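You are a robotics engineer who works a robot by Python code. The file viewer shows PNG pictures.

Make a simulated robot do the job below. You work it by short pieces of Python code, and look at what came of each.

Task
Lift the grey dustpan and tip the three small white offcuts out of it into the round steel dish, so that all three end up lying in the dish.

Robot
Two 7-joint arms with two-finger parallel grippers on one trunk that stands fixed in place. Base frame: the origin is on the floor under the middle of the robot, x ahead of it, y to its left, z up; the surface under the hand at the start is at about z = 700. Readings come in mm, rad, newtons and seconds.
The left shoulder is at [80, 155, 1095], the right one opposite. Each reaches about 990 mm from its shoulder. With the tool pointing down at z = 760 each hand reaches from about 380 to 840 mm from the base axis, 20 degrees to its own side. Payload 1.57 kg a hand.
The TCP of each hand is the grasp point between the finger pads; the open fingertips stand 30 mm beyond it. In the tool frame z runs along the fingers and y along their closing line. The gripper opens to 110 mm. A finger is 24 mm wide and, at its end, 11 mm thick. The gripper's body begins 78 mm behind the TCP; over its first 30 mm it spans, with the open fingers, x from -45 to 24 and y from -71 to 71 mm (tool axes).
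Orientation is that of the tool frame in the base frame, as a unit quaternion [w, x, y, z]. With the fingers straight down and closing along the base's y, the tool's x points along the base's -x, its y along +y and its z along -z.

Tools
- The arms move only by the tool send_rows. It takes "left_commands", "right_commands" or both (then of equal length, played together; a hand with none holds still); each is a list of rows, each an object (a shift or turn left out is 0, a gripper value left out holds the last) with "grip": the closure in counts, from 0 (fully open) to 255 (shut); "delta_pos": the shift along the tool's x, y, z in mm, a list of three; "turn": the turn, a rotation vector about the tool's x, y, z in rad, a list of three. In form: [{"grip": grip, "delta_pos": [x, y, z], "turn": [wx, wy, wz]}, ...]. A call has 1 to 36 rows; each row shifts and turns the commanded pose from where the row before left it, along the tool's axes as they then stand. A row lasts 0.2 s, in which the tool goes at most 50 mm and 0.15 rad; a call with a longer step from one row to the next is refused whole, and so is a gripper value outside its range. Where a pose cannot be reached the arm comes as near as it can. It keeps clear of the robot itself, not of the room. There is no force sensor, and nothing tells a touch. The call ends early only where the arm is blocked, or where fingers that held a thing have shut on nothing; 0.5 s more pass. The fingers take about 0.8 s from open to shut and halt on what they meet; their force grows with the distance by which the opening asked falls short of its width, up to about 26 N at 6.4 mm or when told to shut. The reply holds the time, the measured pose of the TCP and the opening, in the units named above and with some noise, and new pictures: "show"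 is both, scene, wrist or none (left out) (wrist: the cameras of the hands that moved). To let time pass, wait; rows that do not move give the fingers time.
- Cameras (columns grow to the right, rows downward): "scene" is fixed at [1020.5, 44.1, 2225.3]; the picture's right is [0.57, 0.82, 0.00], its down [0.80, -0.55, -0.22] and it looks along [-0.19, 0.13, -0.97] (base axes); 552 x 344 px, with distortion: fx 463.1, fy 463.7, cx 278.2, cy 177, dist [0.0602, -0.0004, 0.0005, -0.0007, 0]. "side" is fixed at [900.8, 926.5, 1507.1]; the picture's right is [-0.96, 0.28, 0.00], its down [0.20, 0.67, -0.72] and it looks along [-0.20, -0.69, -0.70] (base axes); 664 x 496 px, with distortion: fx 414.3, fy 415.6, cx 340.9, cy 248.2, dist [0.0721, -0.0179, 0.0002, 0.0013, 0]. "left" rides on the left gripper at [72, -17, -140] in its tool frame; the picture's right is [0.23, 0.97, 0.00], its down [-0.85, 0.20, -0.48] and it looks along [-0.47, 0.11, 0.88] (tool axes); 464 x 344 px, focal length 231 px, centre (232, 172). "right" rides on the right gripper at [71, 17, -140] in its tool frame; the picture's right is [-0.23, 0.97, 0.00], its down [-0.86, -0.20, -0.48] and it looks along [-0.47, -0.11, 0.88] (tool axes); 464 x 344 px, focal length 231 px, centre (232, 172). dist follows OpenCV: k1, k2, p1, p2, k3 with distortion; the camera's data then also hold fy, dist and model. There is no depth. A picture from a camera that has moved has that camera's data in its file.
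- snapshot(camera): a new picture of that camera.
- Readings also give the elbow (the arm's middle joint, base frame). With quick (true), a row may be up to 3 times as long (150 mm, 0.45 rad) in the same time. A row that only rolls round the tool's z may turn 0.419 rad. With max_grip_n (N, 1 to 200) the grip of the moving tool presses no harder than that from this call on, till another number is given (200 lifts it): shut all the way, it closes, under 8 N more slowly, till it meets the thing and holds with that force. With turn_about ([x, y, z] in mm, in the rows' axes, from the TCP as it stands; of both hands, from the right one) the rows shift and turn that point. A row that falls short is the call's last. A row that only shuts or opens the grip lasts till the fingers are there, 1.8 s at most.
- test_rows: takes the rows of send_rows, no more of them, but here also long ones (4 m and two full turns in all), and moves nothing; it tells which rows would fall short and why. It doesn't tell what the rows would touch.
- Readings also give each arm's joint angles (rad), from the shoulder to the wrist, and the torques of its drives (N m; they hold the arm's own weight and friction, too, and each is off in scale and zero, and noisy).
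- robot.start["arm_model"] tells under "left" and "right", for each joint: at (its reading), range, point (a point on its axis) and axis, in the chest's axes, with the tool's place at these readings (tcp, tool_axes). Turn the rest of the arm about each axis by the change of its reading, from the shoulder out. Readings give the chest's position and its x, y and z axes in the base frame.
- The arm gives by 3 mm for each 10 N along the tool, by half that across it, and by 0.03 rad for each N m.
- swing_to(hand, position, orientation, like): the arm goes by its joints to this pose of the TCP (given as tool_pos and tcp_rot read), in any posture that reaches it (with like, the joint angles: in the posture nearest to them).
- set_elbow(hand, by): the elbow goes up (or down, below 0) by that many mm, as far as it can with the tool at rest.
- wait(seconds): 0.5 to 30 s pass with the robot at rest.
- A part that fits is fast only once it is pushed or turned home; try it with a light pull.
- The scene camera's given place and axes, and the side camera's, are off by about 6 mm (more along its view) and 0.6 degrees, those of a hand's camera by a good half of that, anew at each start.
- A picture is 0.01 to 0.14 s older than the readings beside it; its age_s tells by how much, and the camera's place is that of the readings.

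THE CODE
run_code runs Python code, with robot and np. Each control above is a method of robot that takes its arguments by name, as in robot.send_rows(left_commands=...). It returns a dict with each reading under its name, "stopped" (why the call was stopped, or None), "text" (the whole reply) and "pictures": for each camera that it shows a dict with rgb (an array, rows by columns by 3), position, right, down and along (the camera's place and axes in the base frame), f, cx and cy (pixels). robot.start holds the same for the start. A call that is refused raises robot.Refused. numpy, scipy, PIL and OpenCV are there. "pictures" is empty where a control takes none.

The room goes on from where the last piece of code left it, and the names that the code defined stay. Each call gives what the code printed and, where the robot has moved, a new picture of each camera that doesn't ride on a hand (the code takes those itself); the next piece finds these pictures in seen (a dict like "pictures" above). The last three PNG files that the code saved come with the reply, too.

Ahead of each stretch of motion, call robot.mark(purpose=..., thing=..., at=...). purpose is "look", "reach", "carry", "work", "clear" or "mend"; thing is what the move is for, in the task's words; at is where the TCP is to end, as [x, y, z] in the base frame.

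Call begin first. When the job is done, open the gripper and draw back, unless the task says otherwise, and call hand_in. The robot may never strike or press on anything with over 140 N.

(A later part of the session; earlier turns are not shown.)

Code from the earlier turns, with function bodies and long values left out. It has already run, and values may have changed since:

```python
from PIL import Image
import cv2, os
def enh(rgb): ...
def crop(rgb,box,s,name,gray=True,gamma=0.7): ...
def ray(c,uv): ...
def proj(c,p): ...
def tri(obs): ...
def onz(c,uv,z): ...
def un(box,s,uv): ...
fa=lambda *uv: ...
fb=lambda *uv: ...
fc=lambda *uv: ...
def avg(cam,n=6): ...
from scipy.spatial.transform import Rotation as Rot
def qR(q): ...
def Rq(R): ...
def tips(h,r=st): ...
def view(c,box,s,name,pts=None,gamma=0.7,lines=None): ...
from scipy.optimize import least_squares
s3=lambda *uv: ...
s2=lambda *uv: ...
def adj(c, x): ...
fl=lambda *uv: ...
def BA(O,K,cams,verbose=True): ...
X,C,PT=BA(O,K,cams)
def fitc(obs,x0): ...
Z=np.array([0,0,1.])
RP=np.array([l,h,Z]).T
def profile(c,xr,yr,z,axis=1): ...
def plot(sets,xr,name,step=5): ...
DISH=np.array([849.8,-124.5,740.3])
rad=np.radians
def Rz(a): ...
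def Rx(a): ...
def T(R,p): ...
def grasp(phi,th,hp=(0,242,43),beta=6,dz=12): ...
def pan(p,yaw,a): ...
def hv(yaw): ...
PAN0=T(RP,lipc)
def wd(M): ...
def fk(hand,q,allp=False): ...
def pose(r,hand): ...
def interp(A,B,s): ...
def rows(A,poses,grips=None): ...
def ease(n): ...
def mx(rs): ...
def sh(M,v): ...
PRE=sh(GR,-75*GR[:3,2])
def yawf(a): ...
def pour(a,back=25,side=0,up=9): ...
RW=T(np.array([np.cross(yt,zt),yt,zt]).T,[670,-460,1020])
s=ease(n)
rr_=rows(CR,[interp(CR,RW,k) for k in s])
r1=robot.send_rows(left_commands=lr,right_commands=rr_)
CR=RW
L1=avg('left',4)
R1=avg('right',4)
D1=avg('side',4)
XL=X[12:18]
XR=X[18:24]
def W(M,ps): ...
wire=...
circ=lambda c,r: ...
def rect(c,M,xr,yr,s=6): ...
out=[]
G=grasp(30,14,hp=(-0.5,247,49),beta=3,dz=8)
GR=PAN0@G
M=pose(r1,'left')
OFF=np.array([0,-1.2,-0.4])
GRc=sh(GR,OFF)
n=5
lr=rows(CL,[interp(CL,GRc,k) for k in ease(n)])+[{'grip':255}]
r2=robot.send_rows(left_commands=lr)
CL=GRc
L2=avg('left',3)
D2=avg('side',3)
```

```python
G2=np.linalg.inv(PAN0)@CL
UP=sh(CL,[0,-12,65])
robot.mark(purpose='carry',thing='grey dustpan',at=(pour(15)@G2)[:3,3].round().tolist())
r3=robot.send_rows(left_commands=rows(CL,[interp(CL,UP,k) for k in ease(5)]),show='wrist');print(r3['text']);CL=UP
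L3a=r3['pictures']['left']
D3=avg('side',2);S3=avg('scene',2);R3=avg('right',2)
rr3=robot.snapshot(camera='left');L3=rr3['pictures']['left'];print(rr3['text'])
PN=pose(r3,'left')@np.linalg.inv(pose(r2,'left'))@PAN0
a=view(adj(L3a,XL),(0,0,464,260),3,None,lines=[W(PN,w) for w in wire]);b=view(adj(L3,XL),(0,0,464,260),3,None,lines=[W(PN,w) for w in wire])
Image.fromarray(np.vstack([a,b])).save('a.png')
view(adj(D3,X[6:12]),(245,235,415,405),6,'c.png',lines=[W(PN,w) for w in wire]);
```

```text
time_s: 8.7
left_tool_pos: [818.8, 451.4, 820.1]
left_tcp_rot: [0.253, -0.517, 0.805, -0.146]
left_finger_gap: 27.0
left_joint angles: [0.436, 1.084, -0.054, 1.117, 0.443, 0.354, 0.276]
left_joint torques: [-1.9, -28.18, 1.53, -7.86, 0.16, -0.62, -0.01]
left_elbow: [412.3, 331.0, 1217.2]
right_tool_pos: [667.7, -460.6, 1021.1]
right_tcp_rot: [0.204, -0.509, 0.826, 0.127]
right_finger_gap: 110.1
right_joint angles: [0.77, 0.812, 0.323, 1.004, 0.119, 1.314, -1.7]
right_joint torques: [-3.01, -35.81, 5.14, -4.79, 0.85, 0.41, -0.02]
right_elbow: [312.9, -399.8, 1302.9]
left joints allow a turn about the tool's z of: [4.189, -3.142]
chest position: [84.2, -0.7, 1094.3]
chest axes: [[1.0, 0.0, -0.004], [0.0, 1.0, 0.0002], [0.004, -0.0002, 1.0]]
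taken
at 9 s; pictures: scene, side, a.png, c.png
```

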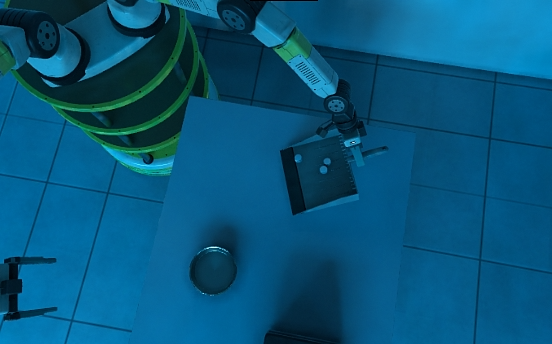

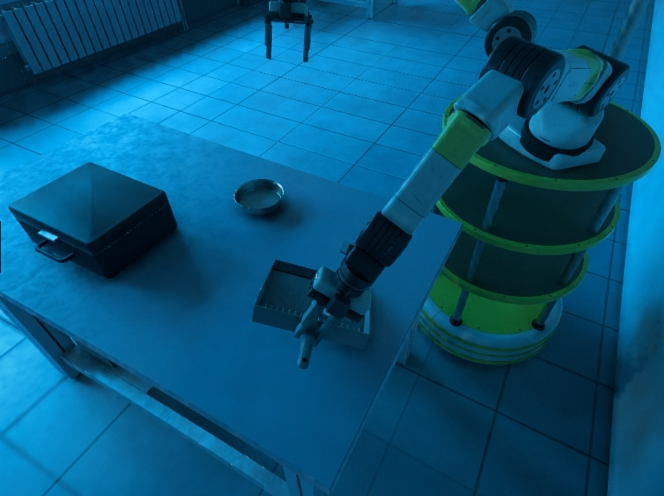

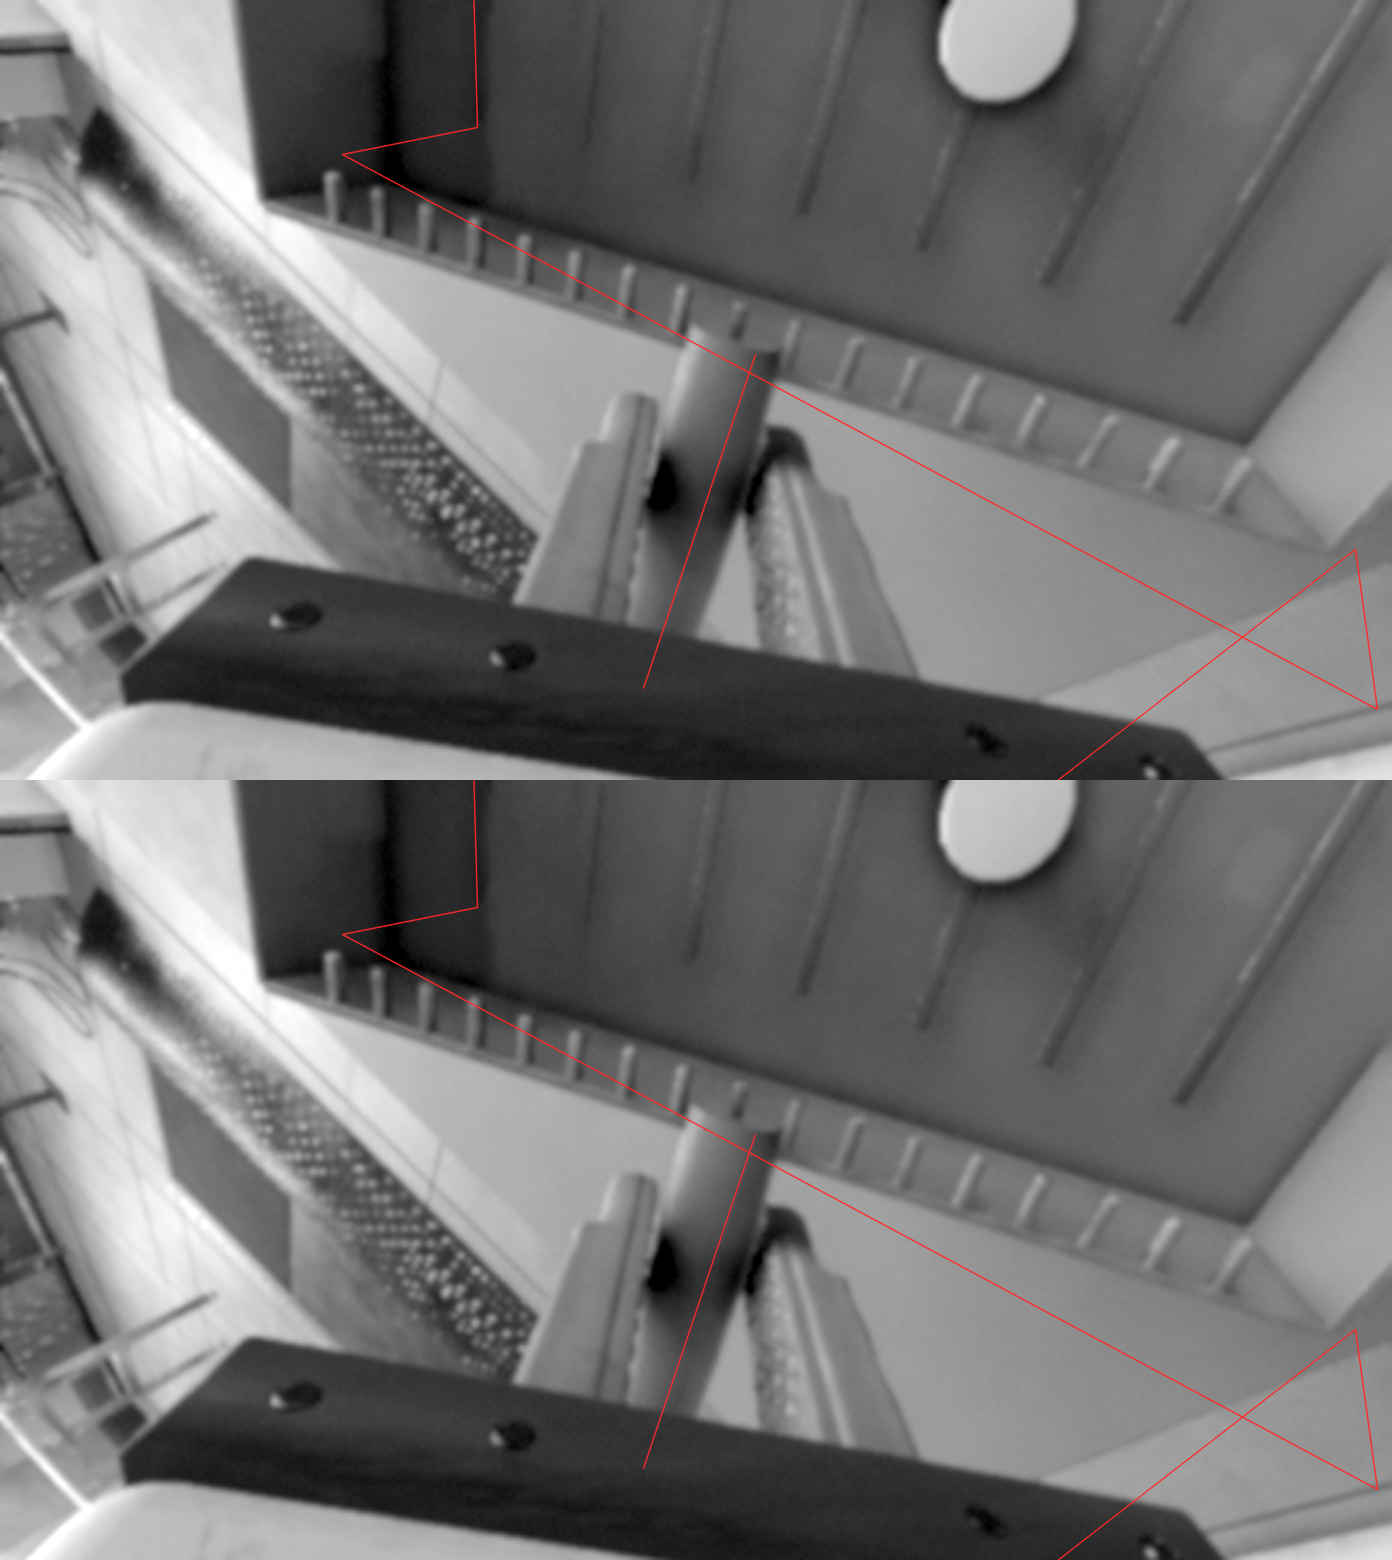

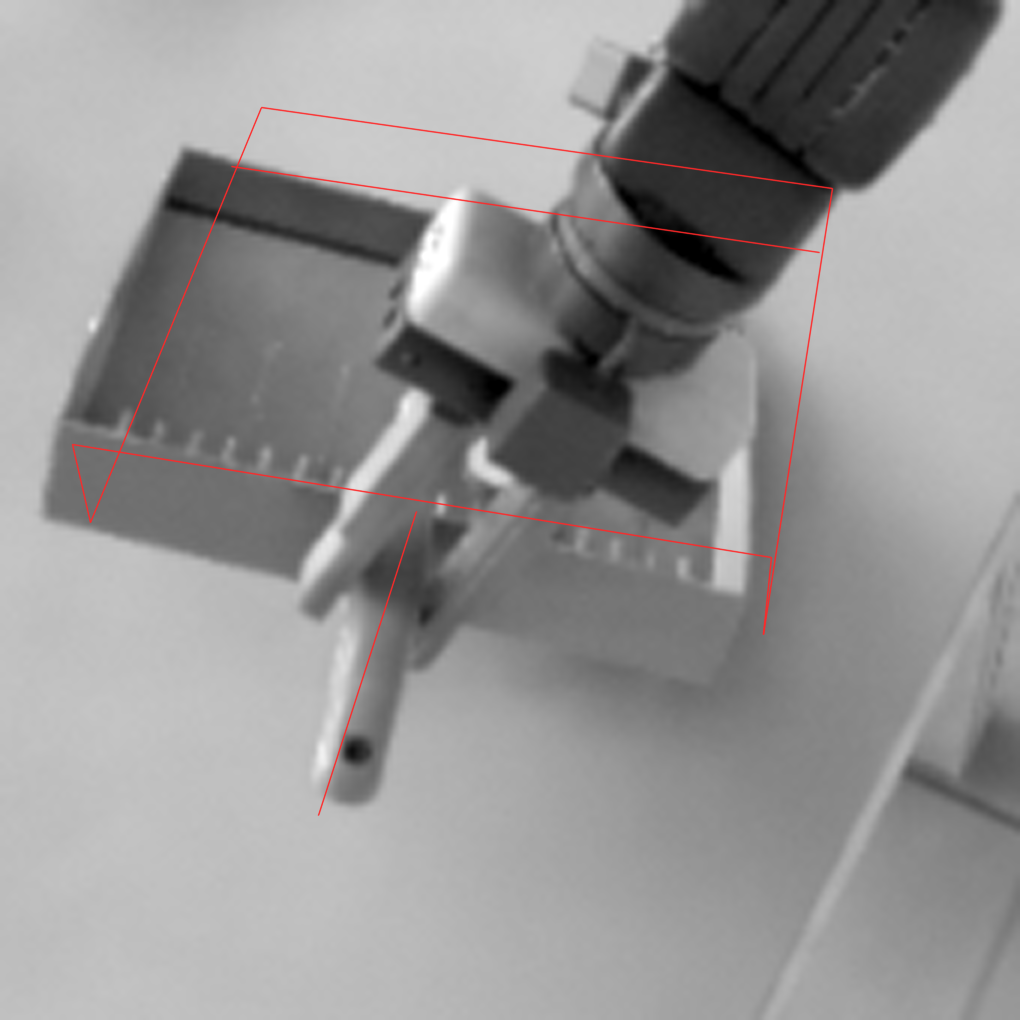

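```python
S3=adj(avg('scene',3),X[0:6]);D3=adj(avg('side',3),X[6:12]);R3=adj(avg('right',3),XR);L3=adj(avg('left',2),XL)
view(S3,(265,110,405,220),9,'a.png');view(R3,(260,130,400,220),8,'b.png');view(L3,(0,0,464,260),3,'c.png');
```

```text
at 9 s; pictures: a.png, b.png, c.png
```

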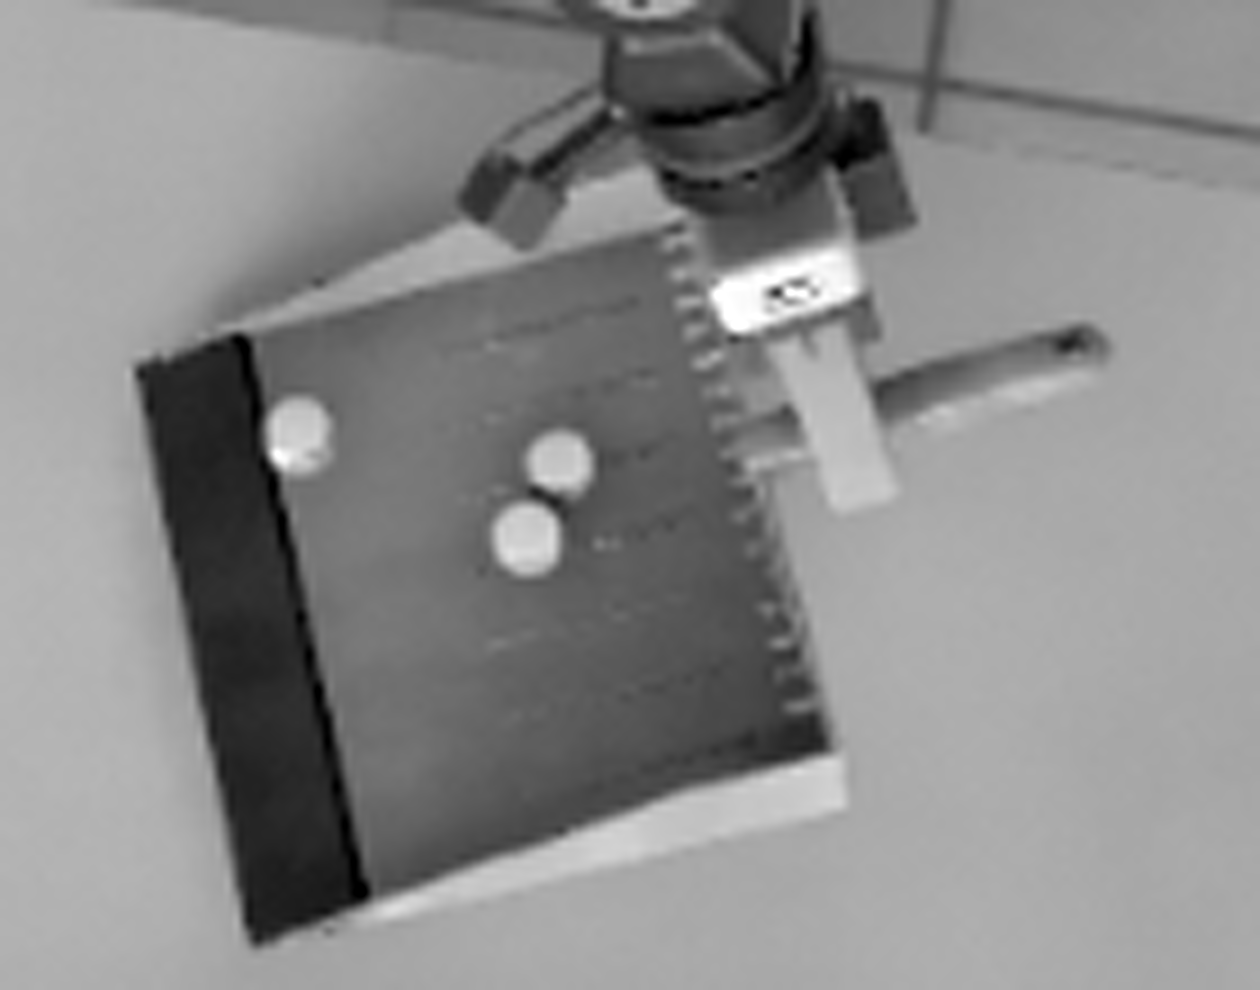

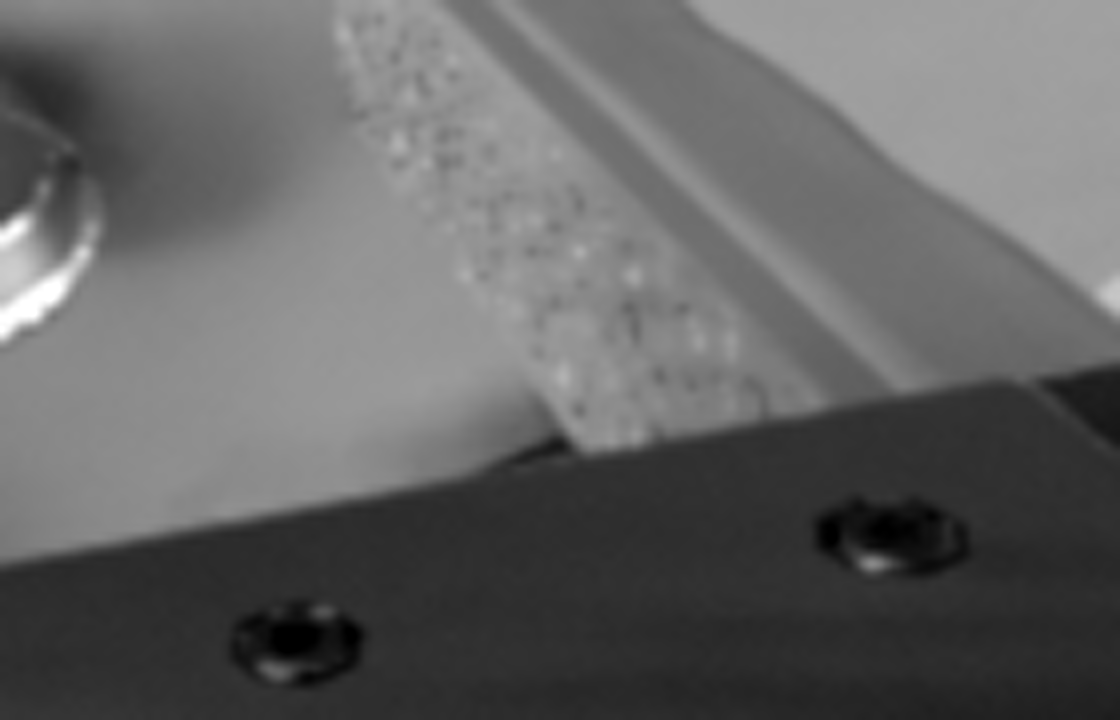

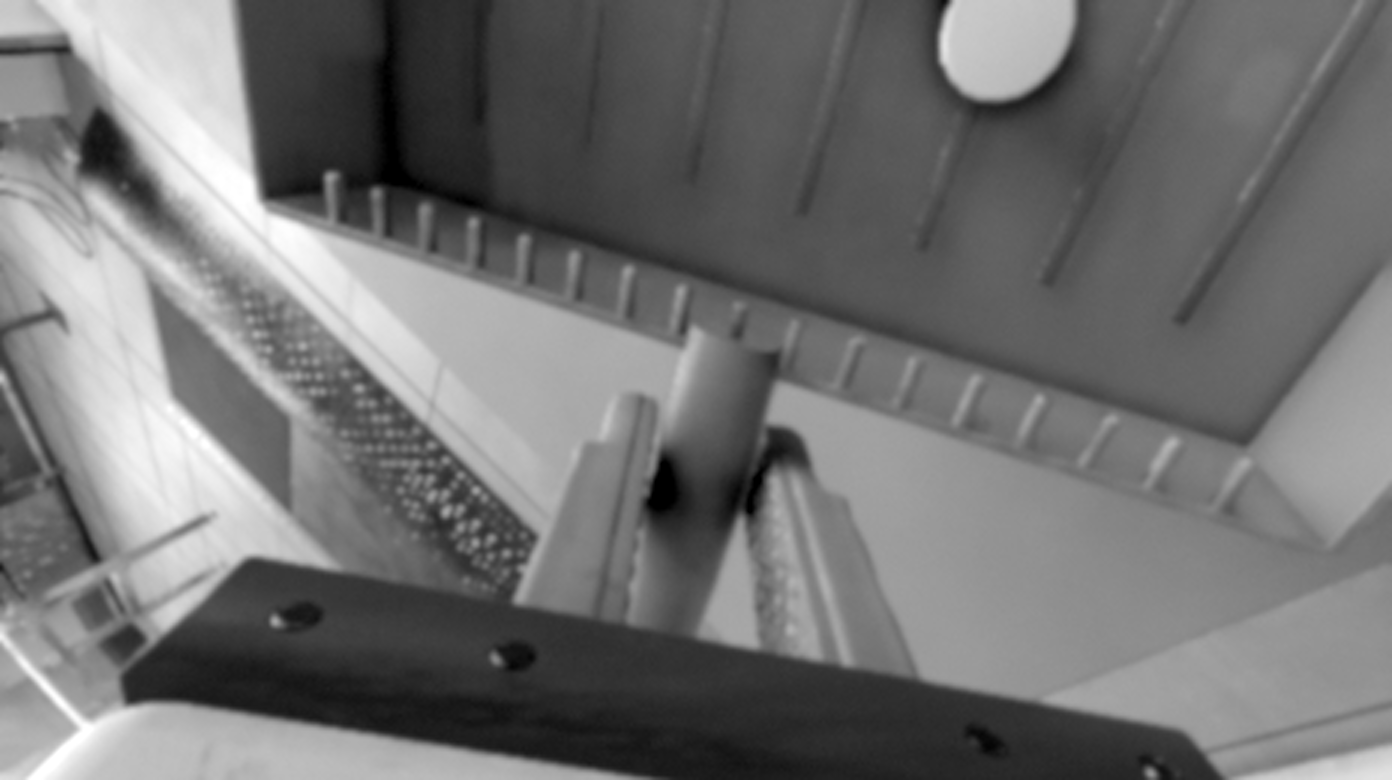

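```python
MP={'lipA':(-120.5,0,1.5),'lipB':(120.5,0,1.5),'backA':(-121,213,47),'backB':(121,213,47),'botA':(-121,213,0),'botB':(121,213,0),'hole':(0,327,60)}
def fitpan(obs,M0):
    def mk(x): return M0@T(Rot.from_rotvec(x[:3]).as_matrix(),x[3:])
    def r(x): return np.concatenate([(proj(c,W(mk(x),[MP[n]]))[0]-uv)*w for c,n,uv,w in obs])
    s=least_squares(r,np.zeros(6),x_scale='jac');print('res',s.fun.round(1));return mk(s.x)
def inpan(c,uv,M,z):
    o,d=ray(c,uv);Mi=np.linalg.inv(M);o=W(Mi,[o])[0];d=Mi[:3,:3]@d
    return (o+d*(z-o[2])/d[2]).round(1)
def desc(M): return 'yaw/pitch/roll',(Rot.from_matrix(M[:3,:3]).as_euler('ZXY',degrees=True)+[90,0,0]).round(1),M[:3,3].round(1)
f9=lambda *uv:un((265,110),9,uv);f6=lambda *uv:un((245,235),6,uv)
P3=fitpan([(S3,'lipA',f9(134,369),1),(S3,'lipB',f9(251,947),1),(S3,'botB',f9(847,805),1),(S3,'backB',f9(840,750),1),(S3,'hole',f9(1072,341),1),
(D3,'lipB',f6(184,148),1),(D3,'backB',f6(58,420),1),(D3,'botB',f6(41,516),1),(D3,'backA',f6(748,594),1),(D3,'botA',f6(708,687),1),(D3,'hole',f6(356,750),1),
(L3,'backB',s3(262,206),.5),(L3,'backA',s3(1330,553),.3)],PN)
print(desc(P3));print({n:W(P3,[p])[0].round(1) for n,p in MP.items()})
for uv,z in [((298,430),20),((526,538),17),((560,461),13)]: print(inpan(S3,f9(*uv),P3,z))
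print((np.linalg.inv(P3)@pose(r3,'left')).round(3));print(G.round(3))
```

```text
res [ 0.6 -0.4  0.6 -0.   0.3 -0.2  0.   0.2  0.6  0.1 -0.2 -0.1  0.1 -0.2 -0.1 -0.3 -0.5  0.4 -0.2 -0.4 -0.1  0.   0.3 -0.2  0.8 -0.2]
('yaw/pitch/roll', array([ 67.8,   9.3, -13.6]), array([745.5, 229.1, 727. ]))
{'lipA': array([638.4, 277.4, 700.6]), 'lipB': array([851.9, 180.6, 756.4]), 'backA': array([704.6, 469.7, 778.6]), 'backB': array([919. , 372.5, 834.7]), 'botA': array([717.6, 472.4, 733.6]), 'botB': array([932. , 375.2, 789.6]), 'hole': array([850.6, 524.5, 837.6])}
[-66.   55.2  20. ]
[ -1.2 126.9  17. ]
[-30.  145.3  13. ]
[[  0.005  -0.957   0.292  -2.857]
 [ -0.995   0.024   0.097 245.506]
 [ -0.1    -0.291  -0.952  56.206]
 [  0.      0.      0.      1.   ]]
[[  0.121  -0.866   0.485  -4.381]
 [ -0.958   0.026   0.286 244.715]
 [ -0.26   -0.499  -0.826  55.612]
 [  0.      0.      0.      1.   ]]
at 9 s; pictures: none, as the robot has not moved
```

```python
def Ry(a): return Rot.from_euler('y',a,degrees=True).as_matrix()
def panat(pw,pp,yaw,a,rho):
    R=Rz(yaw-90)@Ry(rho)@Rx(a)     # rho>0: far side (B) low
    return T(R,np.array(pw)-R@np.array(pp,float))
GW=grasp(0,0,hp=(-119.5,165,39),beta=0,dz=0)
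GH=grasp(0,24,hp=(0,245,49),beta=3,dz=5)
for nm,g in (('wall',GW),('handle',GH)):
    print(nm,round(wd(PAN0@g)))
    for rho in (0,8,15):
        for yaw in (35,50,62,75,90):
            print('  rho',rho,'yaw',yaw,[round(wd(panat(DISH+20*hv(yaw)+15*Z,(90,0,0),yaw,a,rho)@g)) for a in (0,15,30,45,60,75,90,105)])
```

```text
wall 677
  rho 0 yaw 35 [804, 739, 675, 617, 570, 541, 536, 555]
  rho 0 yaw 50 [731, 682, 637, 602, 581, 576, 588, 616]
  rho 0 yaw 62 [675, 642, 618, 605, 606, 619, 645, 678]
  rho 0 yaw 75 [620, 609, 610, 622, 646, 678, 715, 753]
  rho 0 yaw 90 [572, 588, 618, 658, 704, 753, 800, 843]
  rho 8 yaw 35 [827, 769, 709, 651, 602, 567, 550, 555]
  rho 8 yaw 50 [762, 720, 680, 645, 619, 605, 605, 618]
  rho 8 yaw 62 [710, 685, 664, 651, 645, 649, 661, 681]
  rho 8 yaw 75 [659, 654, 657, 667, 684, 705, 730, 756]
  rho 8 yaw 90 [611, 631, 661, 697, 736, 775, 812, 844]
  rho 15 yaw 35 [851, 798, 742, 686, 635, 593, 567, 560]
  rho 15 yaw 50 [792, 756, 720, 686, 657, 635, 624, 624]
  rho 15 yaw 62 [745, 726, 708, 694, 684, 679, 681, 688]
  rho 15 yaw 75 [697, 697, 701, 709, 720, 734, 748, 762]
  rho 15 yaw 90 [648, 673, 703, 735, 768, 799, 827, 849]
handle 733
  rho 0 yaw 35 [855, 801, 749, 704, 671, 654, 656, 675]
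  rho 0 yaw 50 [809, 770, 737, 712, 699, 699, 712, 737]
  rho 0 yaw 62 [773, 748, 732, 725, 728, 742, 763, 792]
  rho 0 yaw 75 [735, 728, 731, 744, 765, 791, 821, 853]
  rho 0 yaw 90 [696, 711, 737, 771, 809, 849, 887, 923]
  rho 8 yaw 35 [881, 831, 782, 737, 701, 678, 669, 678]
  rho 8 yaw 50 [841, 807, 776, 750, 733, 725, 727, 740]
  rho 8 yaw 62 [808, 788, 774, 765, 763, 767, 779, 796]
  rho 8 yaw 75 [772, 770, 773, 783, 797, 815, 836, 857]
  rho 8 yaw 90 [733, 751, 776, 806, 838, 870, 900, 926]
  rho 15 yaw 35 [905, 859, 813, 768, 729, 700, 684, 682]
  rho 15 yaw 50 [871, 841, 812, 785, 764, 749, 743, 746]
  rho 15 yaw 62 [840, 825, 811, 801, 794, 792, 794, 801]
  rho 15 yaw 75 [806, 807, 811, 818, 828, 839, 850, 862]
  rho 15 yaw 90 [766, 787, 812, 839, 865, 890, 912, 930]
at 9 s; pictures: none, as the robot has not moved
```

```python
DN=sh(GRc,[0,0,1])
robot.mark(purpose='mend',thing='grey dustpan (turned in the grip: set it flat again)',at=DN[:3,3].round().tolist())
r4=robot.send_rows(left_commands=rows(CL,[interp(CL,DN,k) for k in ease(6)])+[{'grip':146}],max_grip_n=10);print(r4['text']);CL=DN
S4=adj(avg('scene',3),X[0:6]);D4=adj(avg('side',3),X[6:12]);L4=adj(avg('left',2),XL)
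ln=[W(PAN0,w) for w in wire]
view(S4,(265,110,405,220),9,'a.png',lines=ln);view(D4,(245,255,415,425),6,'b.png',lines=ln);view(L4,(0,0,464,260),3,'c.png',lines=ln);
```

```text
time_s: 10.4
left_tool_pos: [818.3, 460.9, 754.8]
left_tcp_rot: [0.256, -0.516, 0.804, -0.145]
left_finger_gap: 47.1
left_joint angles: [0.482, 1.216, -0.01, 1.03, 0.443, 0.305, 0.227]
left_joint torques: [-2.1, -28.29, 1.92, -7.32, 0.18, -0.36, 0.1]
left_elbow: [415.3, 345.7, 1164.4]
right_tool_pos: [667.8, -460.6, 1021.1]
right_tcp_rot: [0.204, -0.509, 0.826, 0.127]
right_finger_gap: 110.1
right_joint angles: [0.77, 0.812, 0.323, 1.004, 0.119, 1.314, -1.7]
right_joint torques: [-2.42, -35.69, 4.67, -4.88, 0.84, 0.36, -0.04]
right_elbow: [312.9, -399.8, 1302.9]
left joints allow a turn about the tool's z of: [4.189, -3.142]
chest position: [84.1, -0.6, 1094.3]
chest axes: [[1.0, 0.0, -0.004], [0.0, 1.0, 0.0002], [0.004, -0.0002, 1.0]]
at 10 s; pictures: scene, side, a.png, b.png, c.png
```

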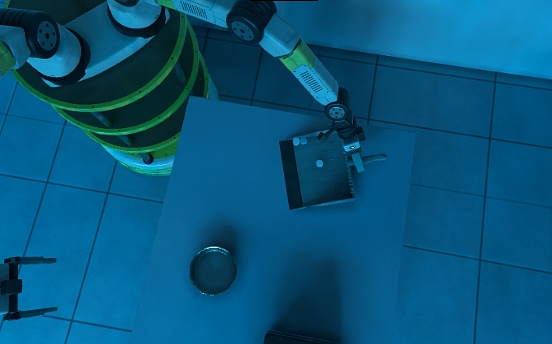

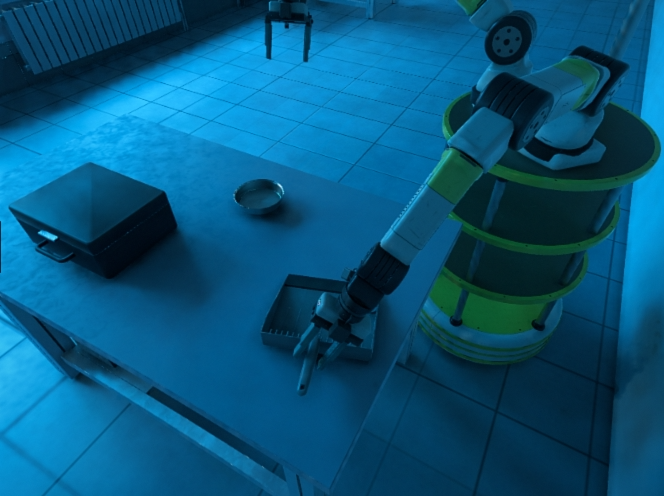

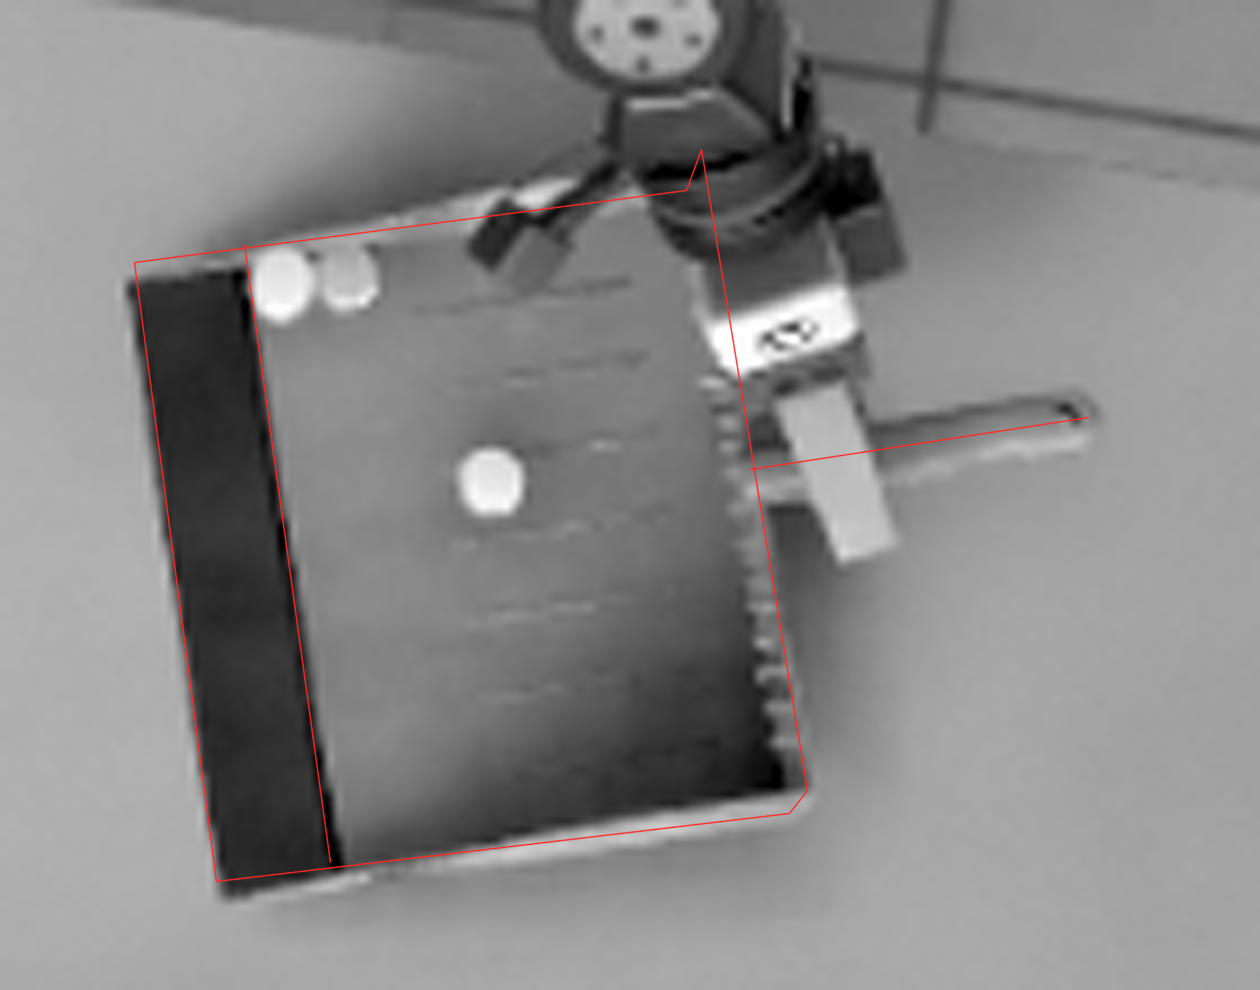

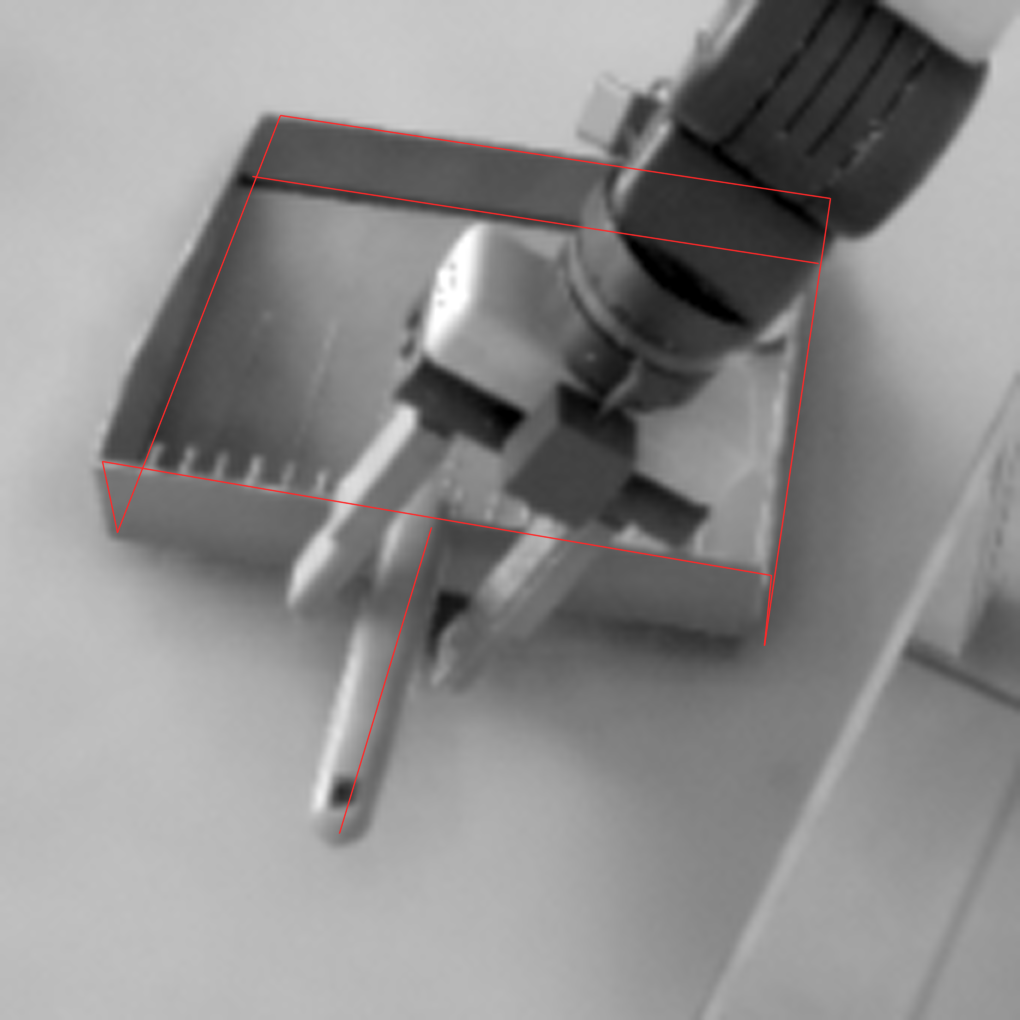

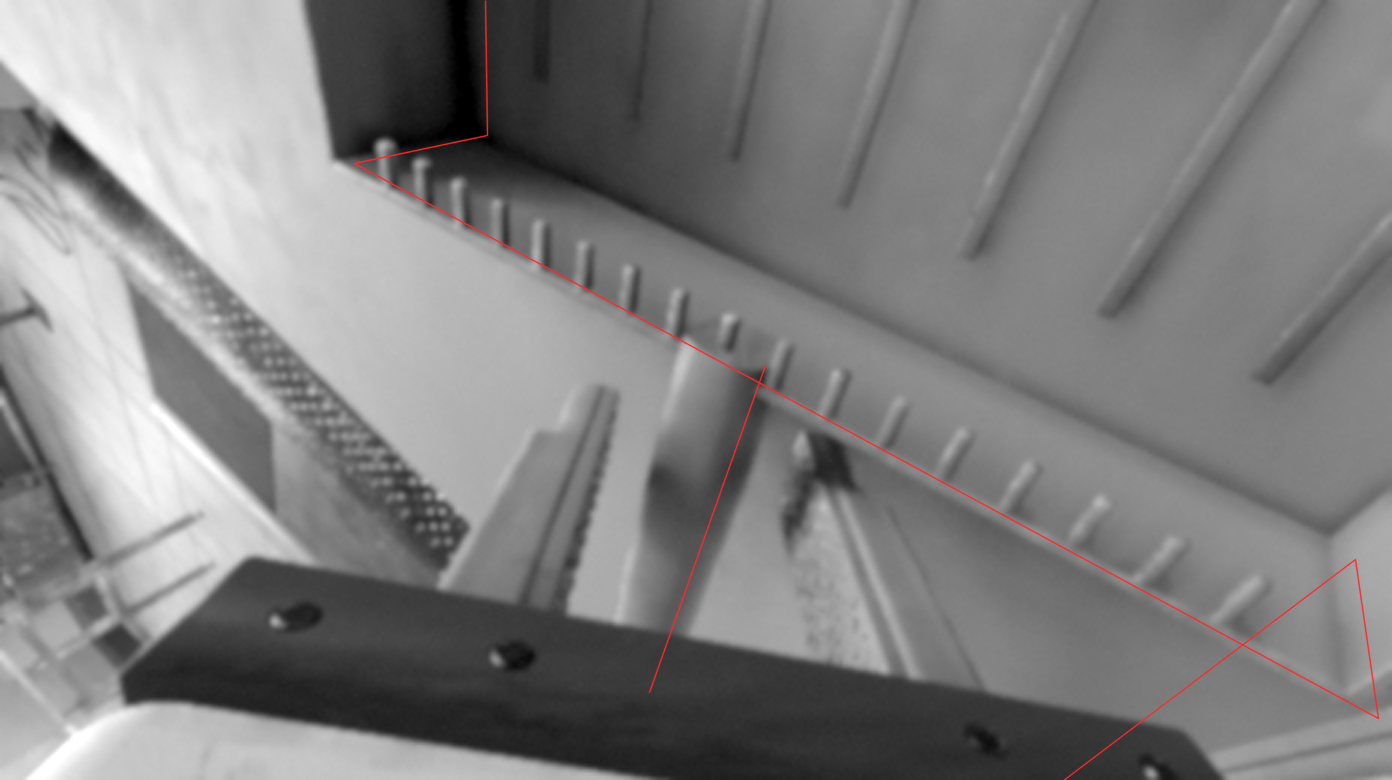

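```python
f6=lambda *uv:un((245,255),6,uv)
P4=fitpan([(S4,'lipA',f9(124,281),1),(S4,'lipB',f9(221,902),1),(S4,'backB',f9(810,795),1),(S4,'hole',f9(1070,410),1),
(D4,'lipB',f6(264,114),1),(D4,'backB',f6(96,461),1),(D4,'botB',f6(110,533),1),(D4,'backA',f6(763,574),1),(D4,'hole',f6(342,792),1),
(L4,'backB',s3(332,162),.5),(L4,'backA',s3(1345,700),.3)],PAN0)
print(desc(P4))
y4=desc(P4)[1][0];PAN4=pan([P4[0,3],P4[1,3],699],y4,0)
GW=grasp(0,0,hp=(-119.5,165,39),beta=0,dz=0)
WR=sh(PAN4@GW,OFF)
from scipy.interpolate import CubicSpline,PchipInterpolator
def bez(ps,t):
    ps=[np.array(p,float) for p in ps]
    while len(ps)>1: ps=[a*(1-t)+b*t for a,b in zip(ps,ps[1:])]
    return ps[0]
n=13;hop=[]
for t in ease(n):
    p=bez([CL[:3,3],CL[:3,3]-115*CL[:3,2],WR[:3,3]+105*Z,WR[:3,3]+75*Z,WR[:3,3]],t)
    k=np.clip((t-0.08)/0.8,0,1)
    M=interp(CL,WR,k);M[:3,3]=p;hop.append(M)
    tp=W(np.linalg.inv(PAN4)@M,[(x,y,30) for x in(-12,12) for y in(-34,34)])
    print(tp.min(0).round(),tp.max(0).round())
print(mx(rows(CL,hop)))
def pour(a,rho,yaw,back=20,side=0,up=15,x=90): return panat(DISH+back*hv(yaw)+side*hv(yaw-90)+up*Z,(x,0,0),yaw,a,rho)
path=[hop[5],WR,sh(WR,60*Z),panat([840,80,790],(90,0,0),68,-3,21)@GW]+[pour(*a)@GW for a in [(0,18,74),(20,12,68),(45,12,62),(75,12,58),(110,12,52),(40,5,62)]]+[sh(WR,60*Z),WR]
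print(robot.test_rows(left_commands=rows(CL,path))['text'])
```

```text
res [ 1.2 -0.1  0.2 -0.6  0.3 -0.2  0.2  0.8  0.1 -0.  -0.4 -0.8 -0.4 -0.4 -0.6 -0.5 -0.6 -0.   0.8  0.7  1.1 -0.4]
('yaw/pitch/roll', array([63.1,  0.7, -1. ]), array([715.8, 241.5, 696.6]))
[-27. 237.  17.] [ 34. 262.  57.]
[-38. 230.  32.] [ 24. 256.  72.]
[-55. 220.  52.] [  8. 245.  90.]
[-75. 207.  70.] [-12. 231. 104.]
[-97. 192.  83.] [-32. 216. 111.]
[-116.  179.   87.] [-50. 203. 110.]
[-131.  167.   85.] [-64. 192. 102.]
[-142.  160.   75.] [-74. 184.  86.]
[-149.  155.   61.] [-81. 179.  66.]
[-152.  152.   44.] [-84. 177.  45.]
[-153.  152.   27.] [-85. 176.  27.]
[-153.  152.   14.] [-85. 176.  14.]
[-153.  152.    9.] [-85. 176.   9.]
(np.float64(28.1), np.float64(0.086))
every row is in reach
at 10 s; pictures: scene, side
```

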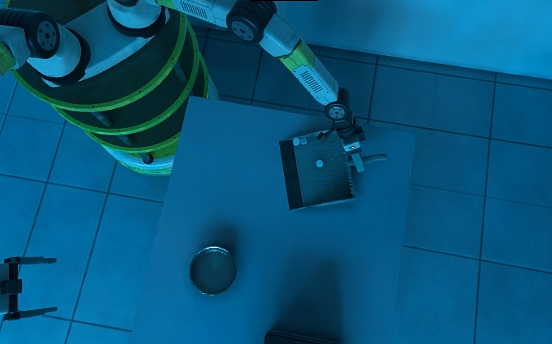

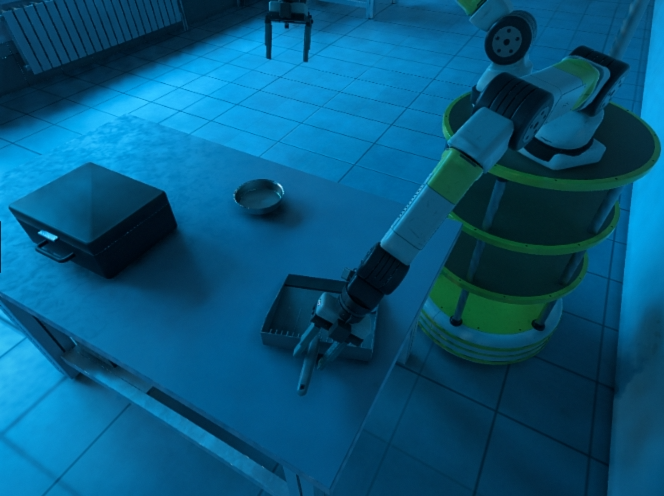

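```python
robot.mark(purpose='mend',thing='grey dustpan (grip anew at its side wall)',at=WR[:3,3].round().tolist())
r5=robot.send_rows(left_commands=rows(CL,hop,[None]*4+[175]*9)+[{'grip':255}],max_grip_n=200);print(r5['text']);CL=WR
S5=adj(avg('scene',2),X[0:6]);D5=adj(avg('side',2),X[6:12]);L5=adj(avg('left',2),XL)
ln=[W(PAN4,w) for w in wire]
view(S5,(265,110,405,220),8,'a.png',lines=ln);view(D5,(245,255,415,425),6,'b.png',lines=ln);view(L5,(0,0,464,260),3,'c.png',lines=ln);
```

```text
time_s: 14.0
left_tool_pos: [684.1, 442.2, 738.5]
left_tcp_rot: [0.001, -0.523, 0.852, 0.001]
left_finger_gap: 3.0
left_joint angles: [0.293, 1.187, -0.36, 1.086, 0.253, 0.836, 0.515]
left_joint torques: [-2.58, -27.19, -1.34, -6.02, -0.13, 0.06, 0.12]
left_elbow: [437.4, 292.3, 1191.1]
right_tool_pos: [667.9, -460.7, 1020.9]
right_tcp_rot: [0.204, -0.509, 0.826, 0.127]
right_finger_gap: 110.1
right_joint angles: [0.77, 0.812, 0.323, 1.002, 0.119, 1.314, -1.7]
right_joint torques: [-2.55, -35.8, 4.71, -4.85, 0.84, 0.38, 0.05]
right_elbow: [312.9, -399.8, 1302.9]
left joints allow a turn about the tool's z of: [4.014, -2.793]
chest position: [84.2, -0.8, 1094.3]
chest axes: [[1.0, 0.0, -0.004], [0.0, 1.0, 0.0004], [0.004, -0.0004, 1.0]]
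at 14 s; pictures: scene, side, a.png, b.png, c.png
```

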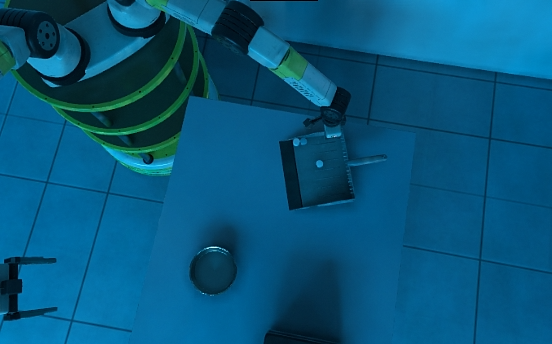

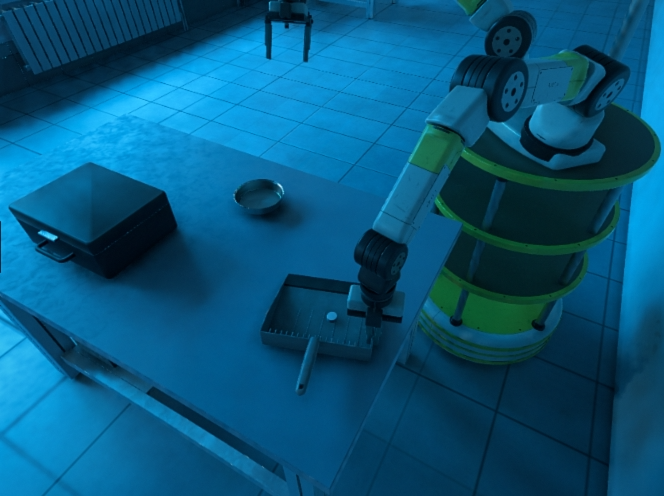

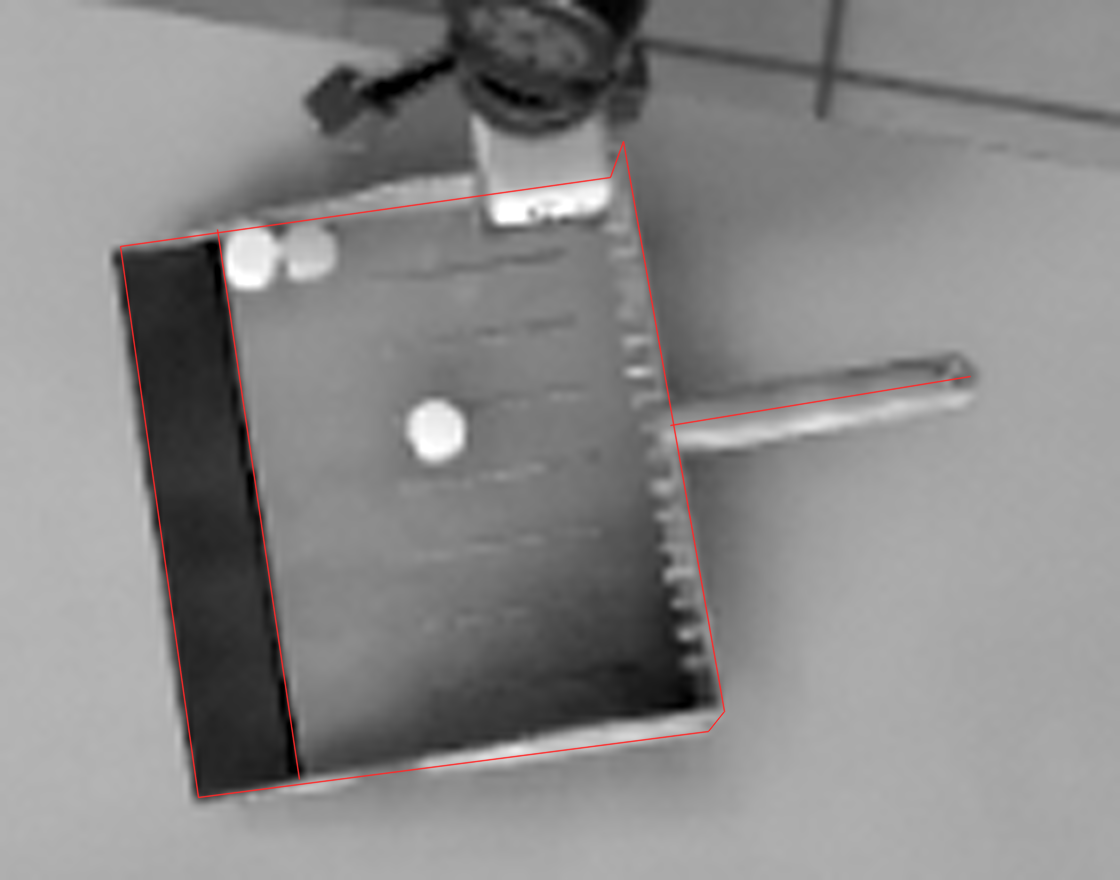

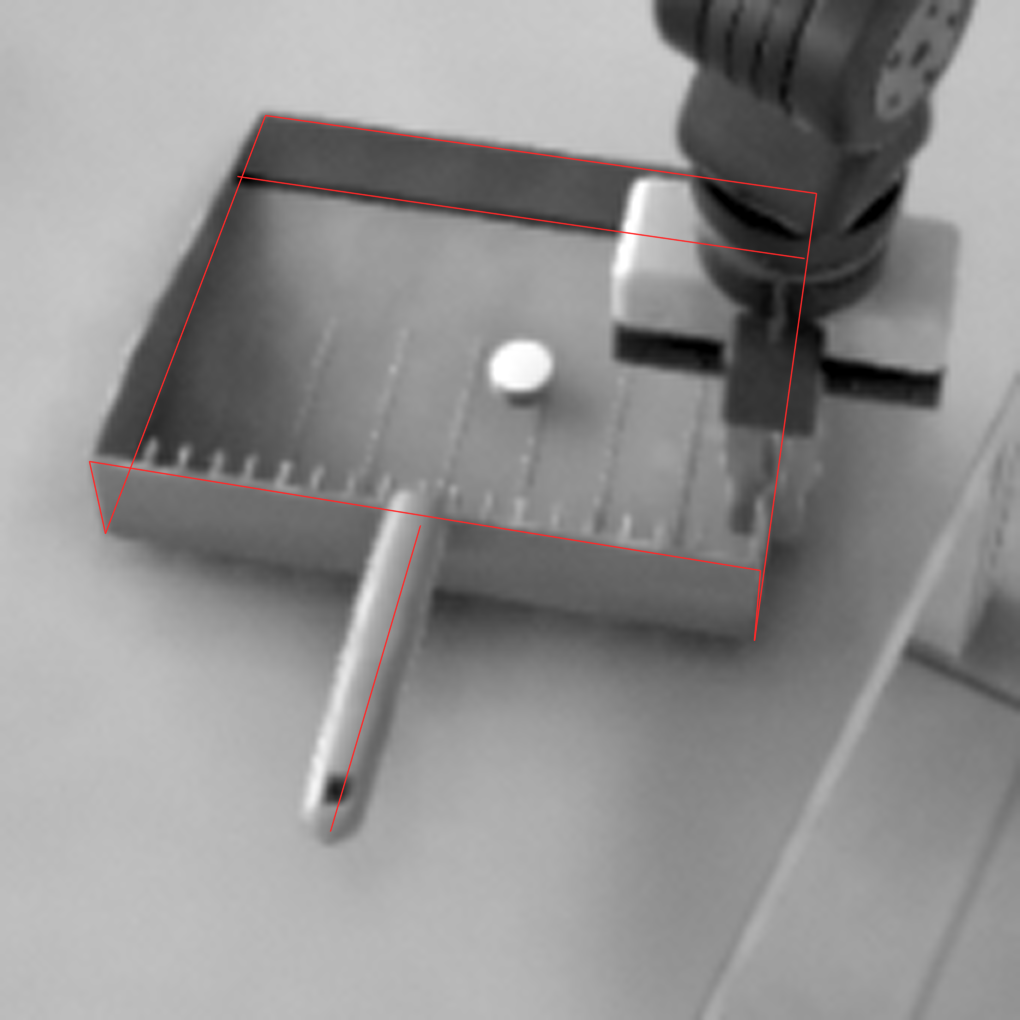

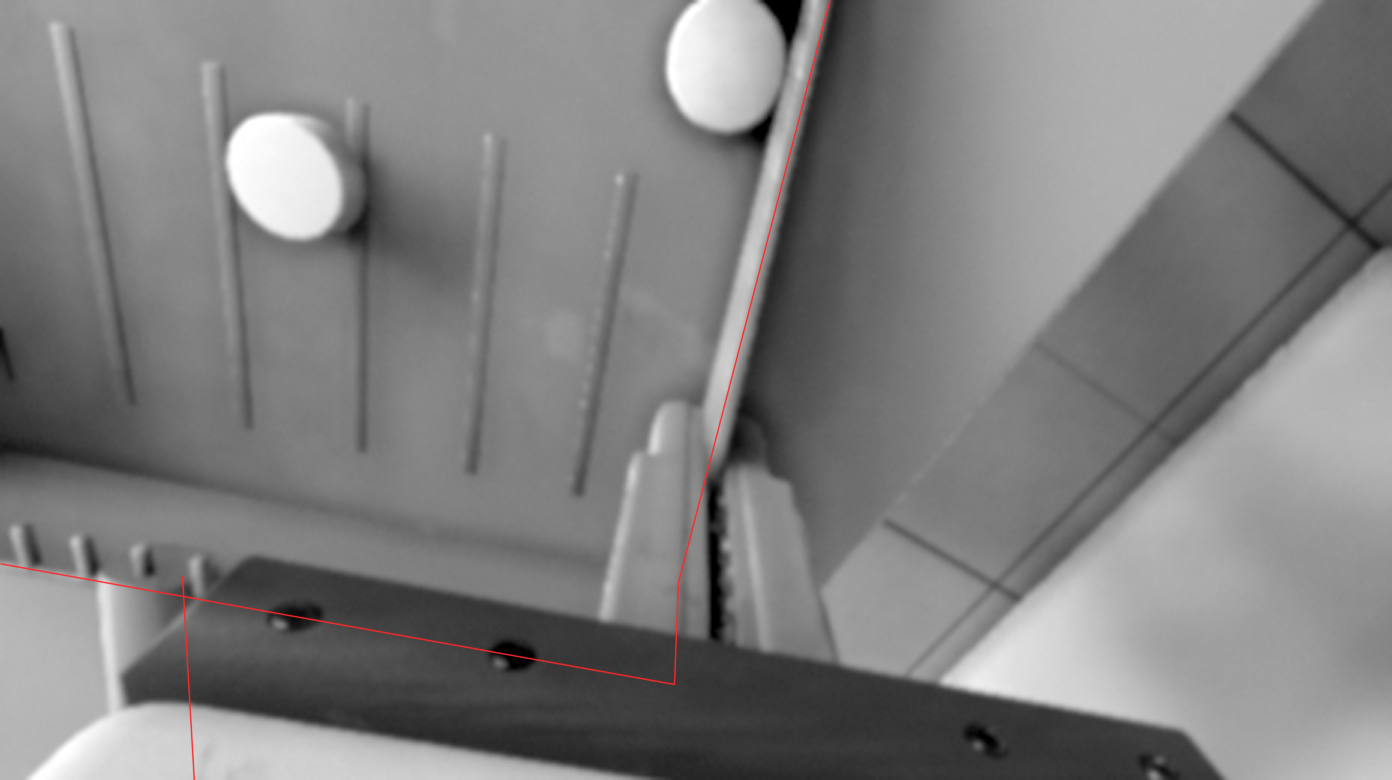

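```python
G5=np.linalg.inv(PAN4)@CL
UP=sh(CL,[-8,-45,75])
robot.mark(purpose='carry',thing='grey dustpan',at=(pour(0,19,72,up=28)@G5)[:3,3].round().tolist())
ps=[sh(CL,bez([[0,0,0],[0,0,55],[-8,-45,75]],t)) for t in ease(6)]
r6=robot.send_rows(left_commands=rows(CL,ps));print(r6['text']);CL=UP
S6=adj(avg('scene',2),X[0:6]);D6=adj(avg('side',2),X[6:12]);L6=adj(avg('left',2),XL)
PN=pose(r6,'left')@np.linalg.inv(pose(r5,'left'))@PAN4
ln=[W(PN,w) for w in wire]
view(S6,(250,105,390,215),8,'a.png',lines=ln);view(D6,(245,220,415,390),6,'b.png',lines=ln);view(L6,(0,0,464,260),3,'c.png',lines=ln);
```

```text
time_s: 15.6
left_tool_pos: [674.2, 399.2, 813.0]
left_tcp_rot: [0.0, -0.523, 0.852, 0.001]
left_finger_gap: 3.0
left_joint angles: [0.182, 1.002, -0.386, 1.283, 0.232, 0.841, 0.562]
left_joint torques: [-2.94, -27.17, -0.93, -7.78, 0.21, 0.18, 0.08]
left_elbow: [421.3, 260.1, 1260.6]
right_tool_pos: [668.2, -461.7, 1020.8]
right_tcp_rot: [0.204, -0.509, 0.826, 0.127]
right_finger_gap: 110.1
right_joint angles: [0.77, 0.812, 0.323, 1.002, 0.119, 1.314, -1.7]
right_joint torques: [-2.44, -36.07, 5.19, -4.79, 0.82, 0.46, -0.01]
right_elbow: [312.9, -399.8, 1302.9]
left joints allow a turn about the tool's z of: [4.189, -2.793]
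chest position: [84.2, -0.9, 1094.2]
chest axes: [[1.0, 0.0001, -0.0041], [-0.0001, 1.0, 0.0005], [0.0041, -0.0005, 1.0]]
at 16 s; pictures: scene, side, a.png, b.png, c.png
```

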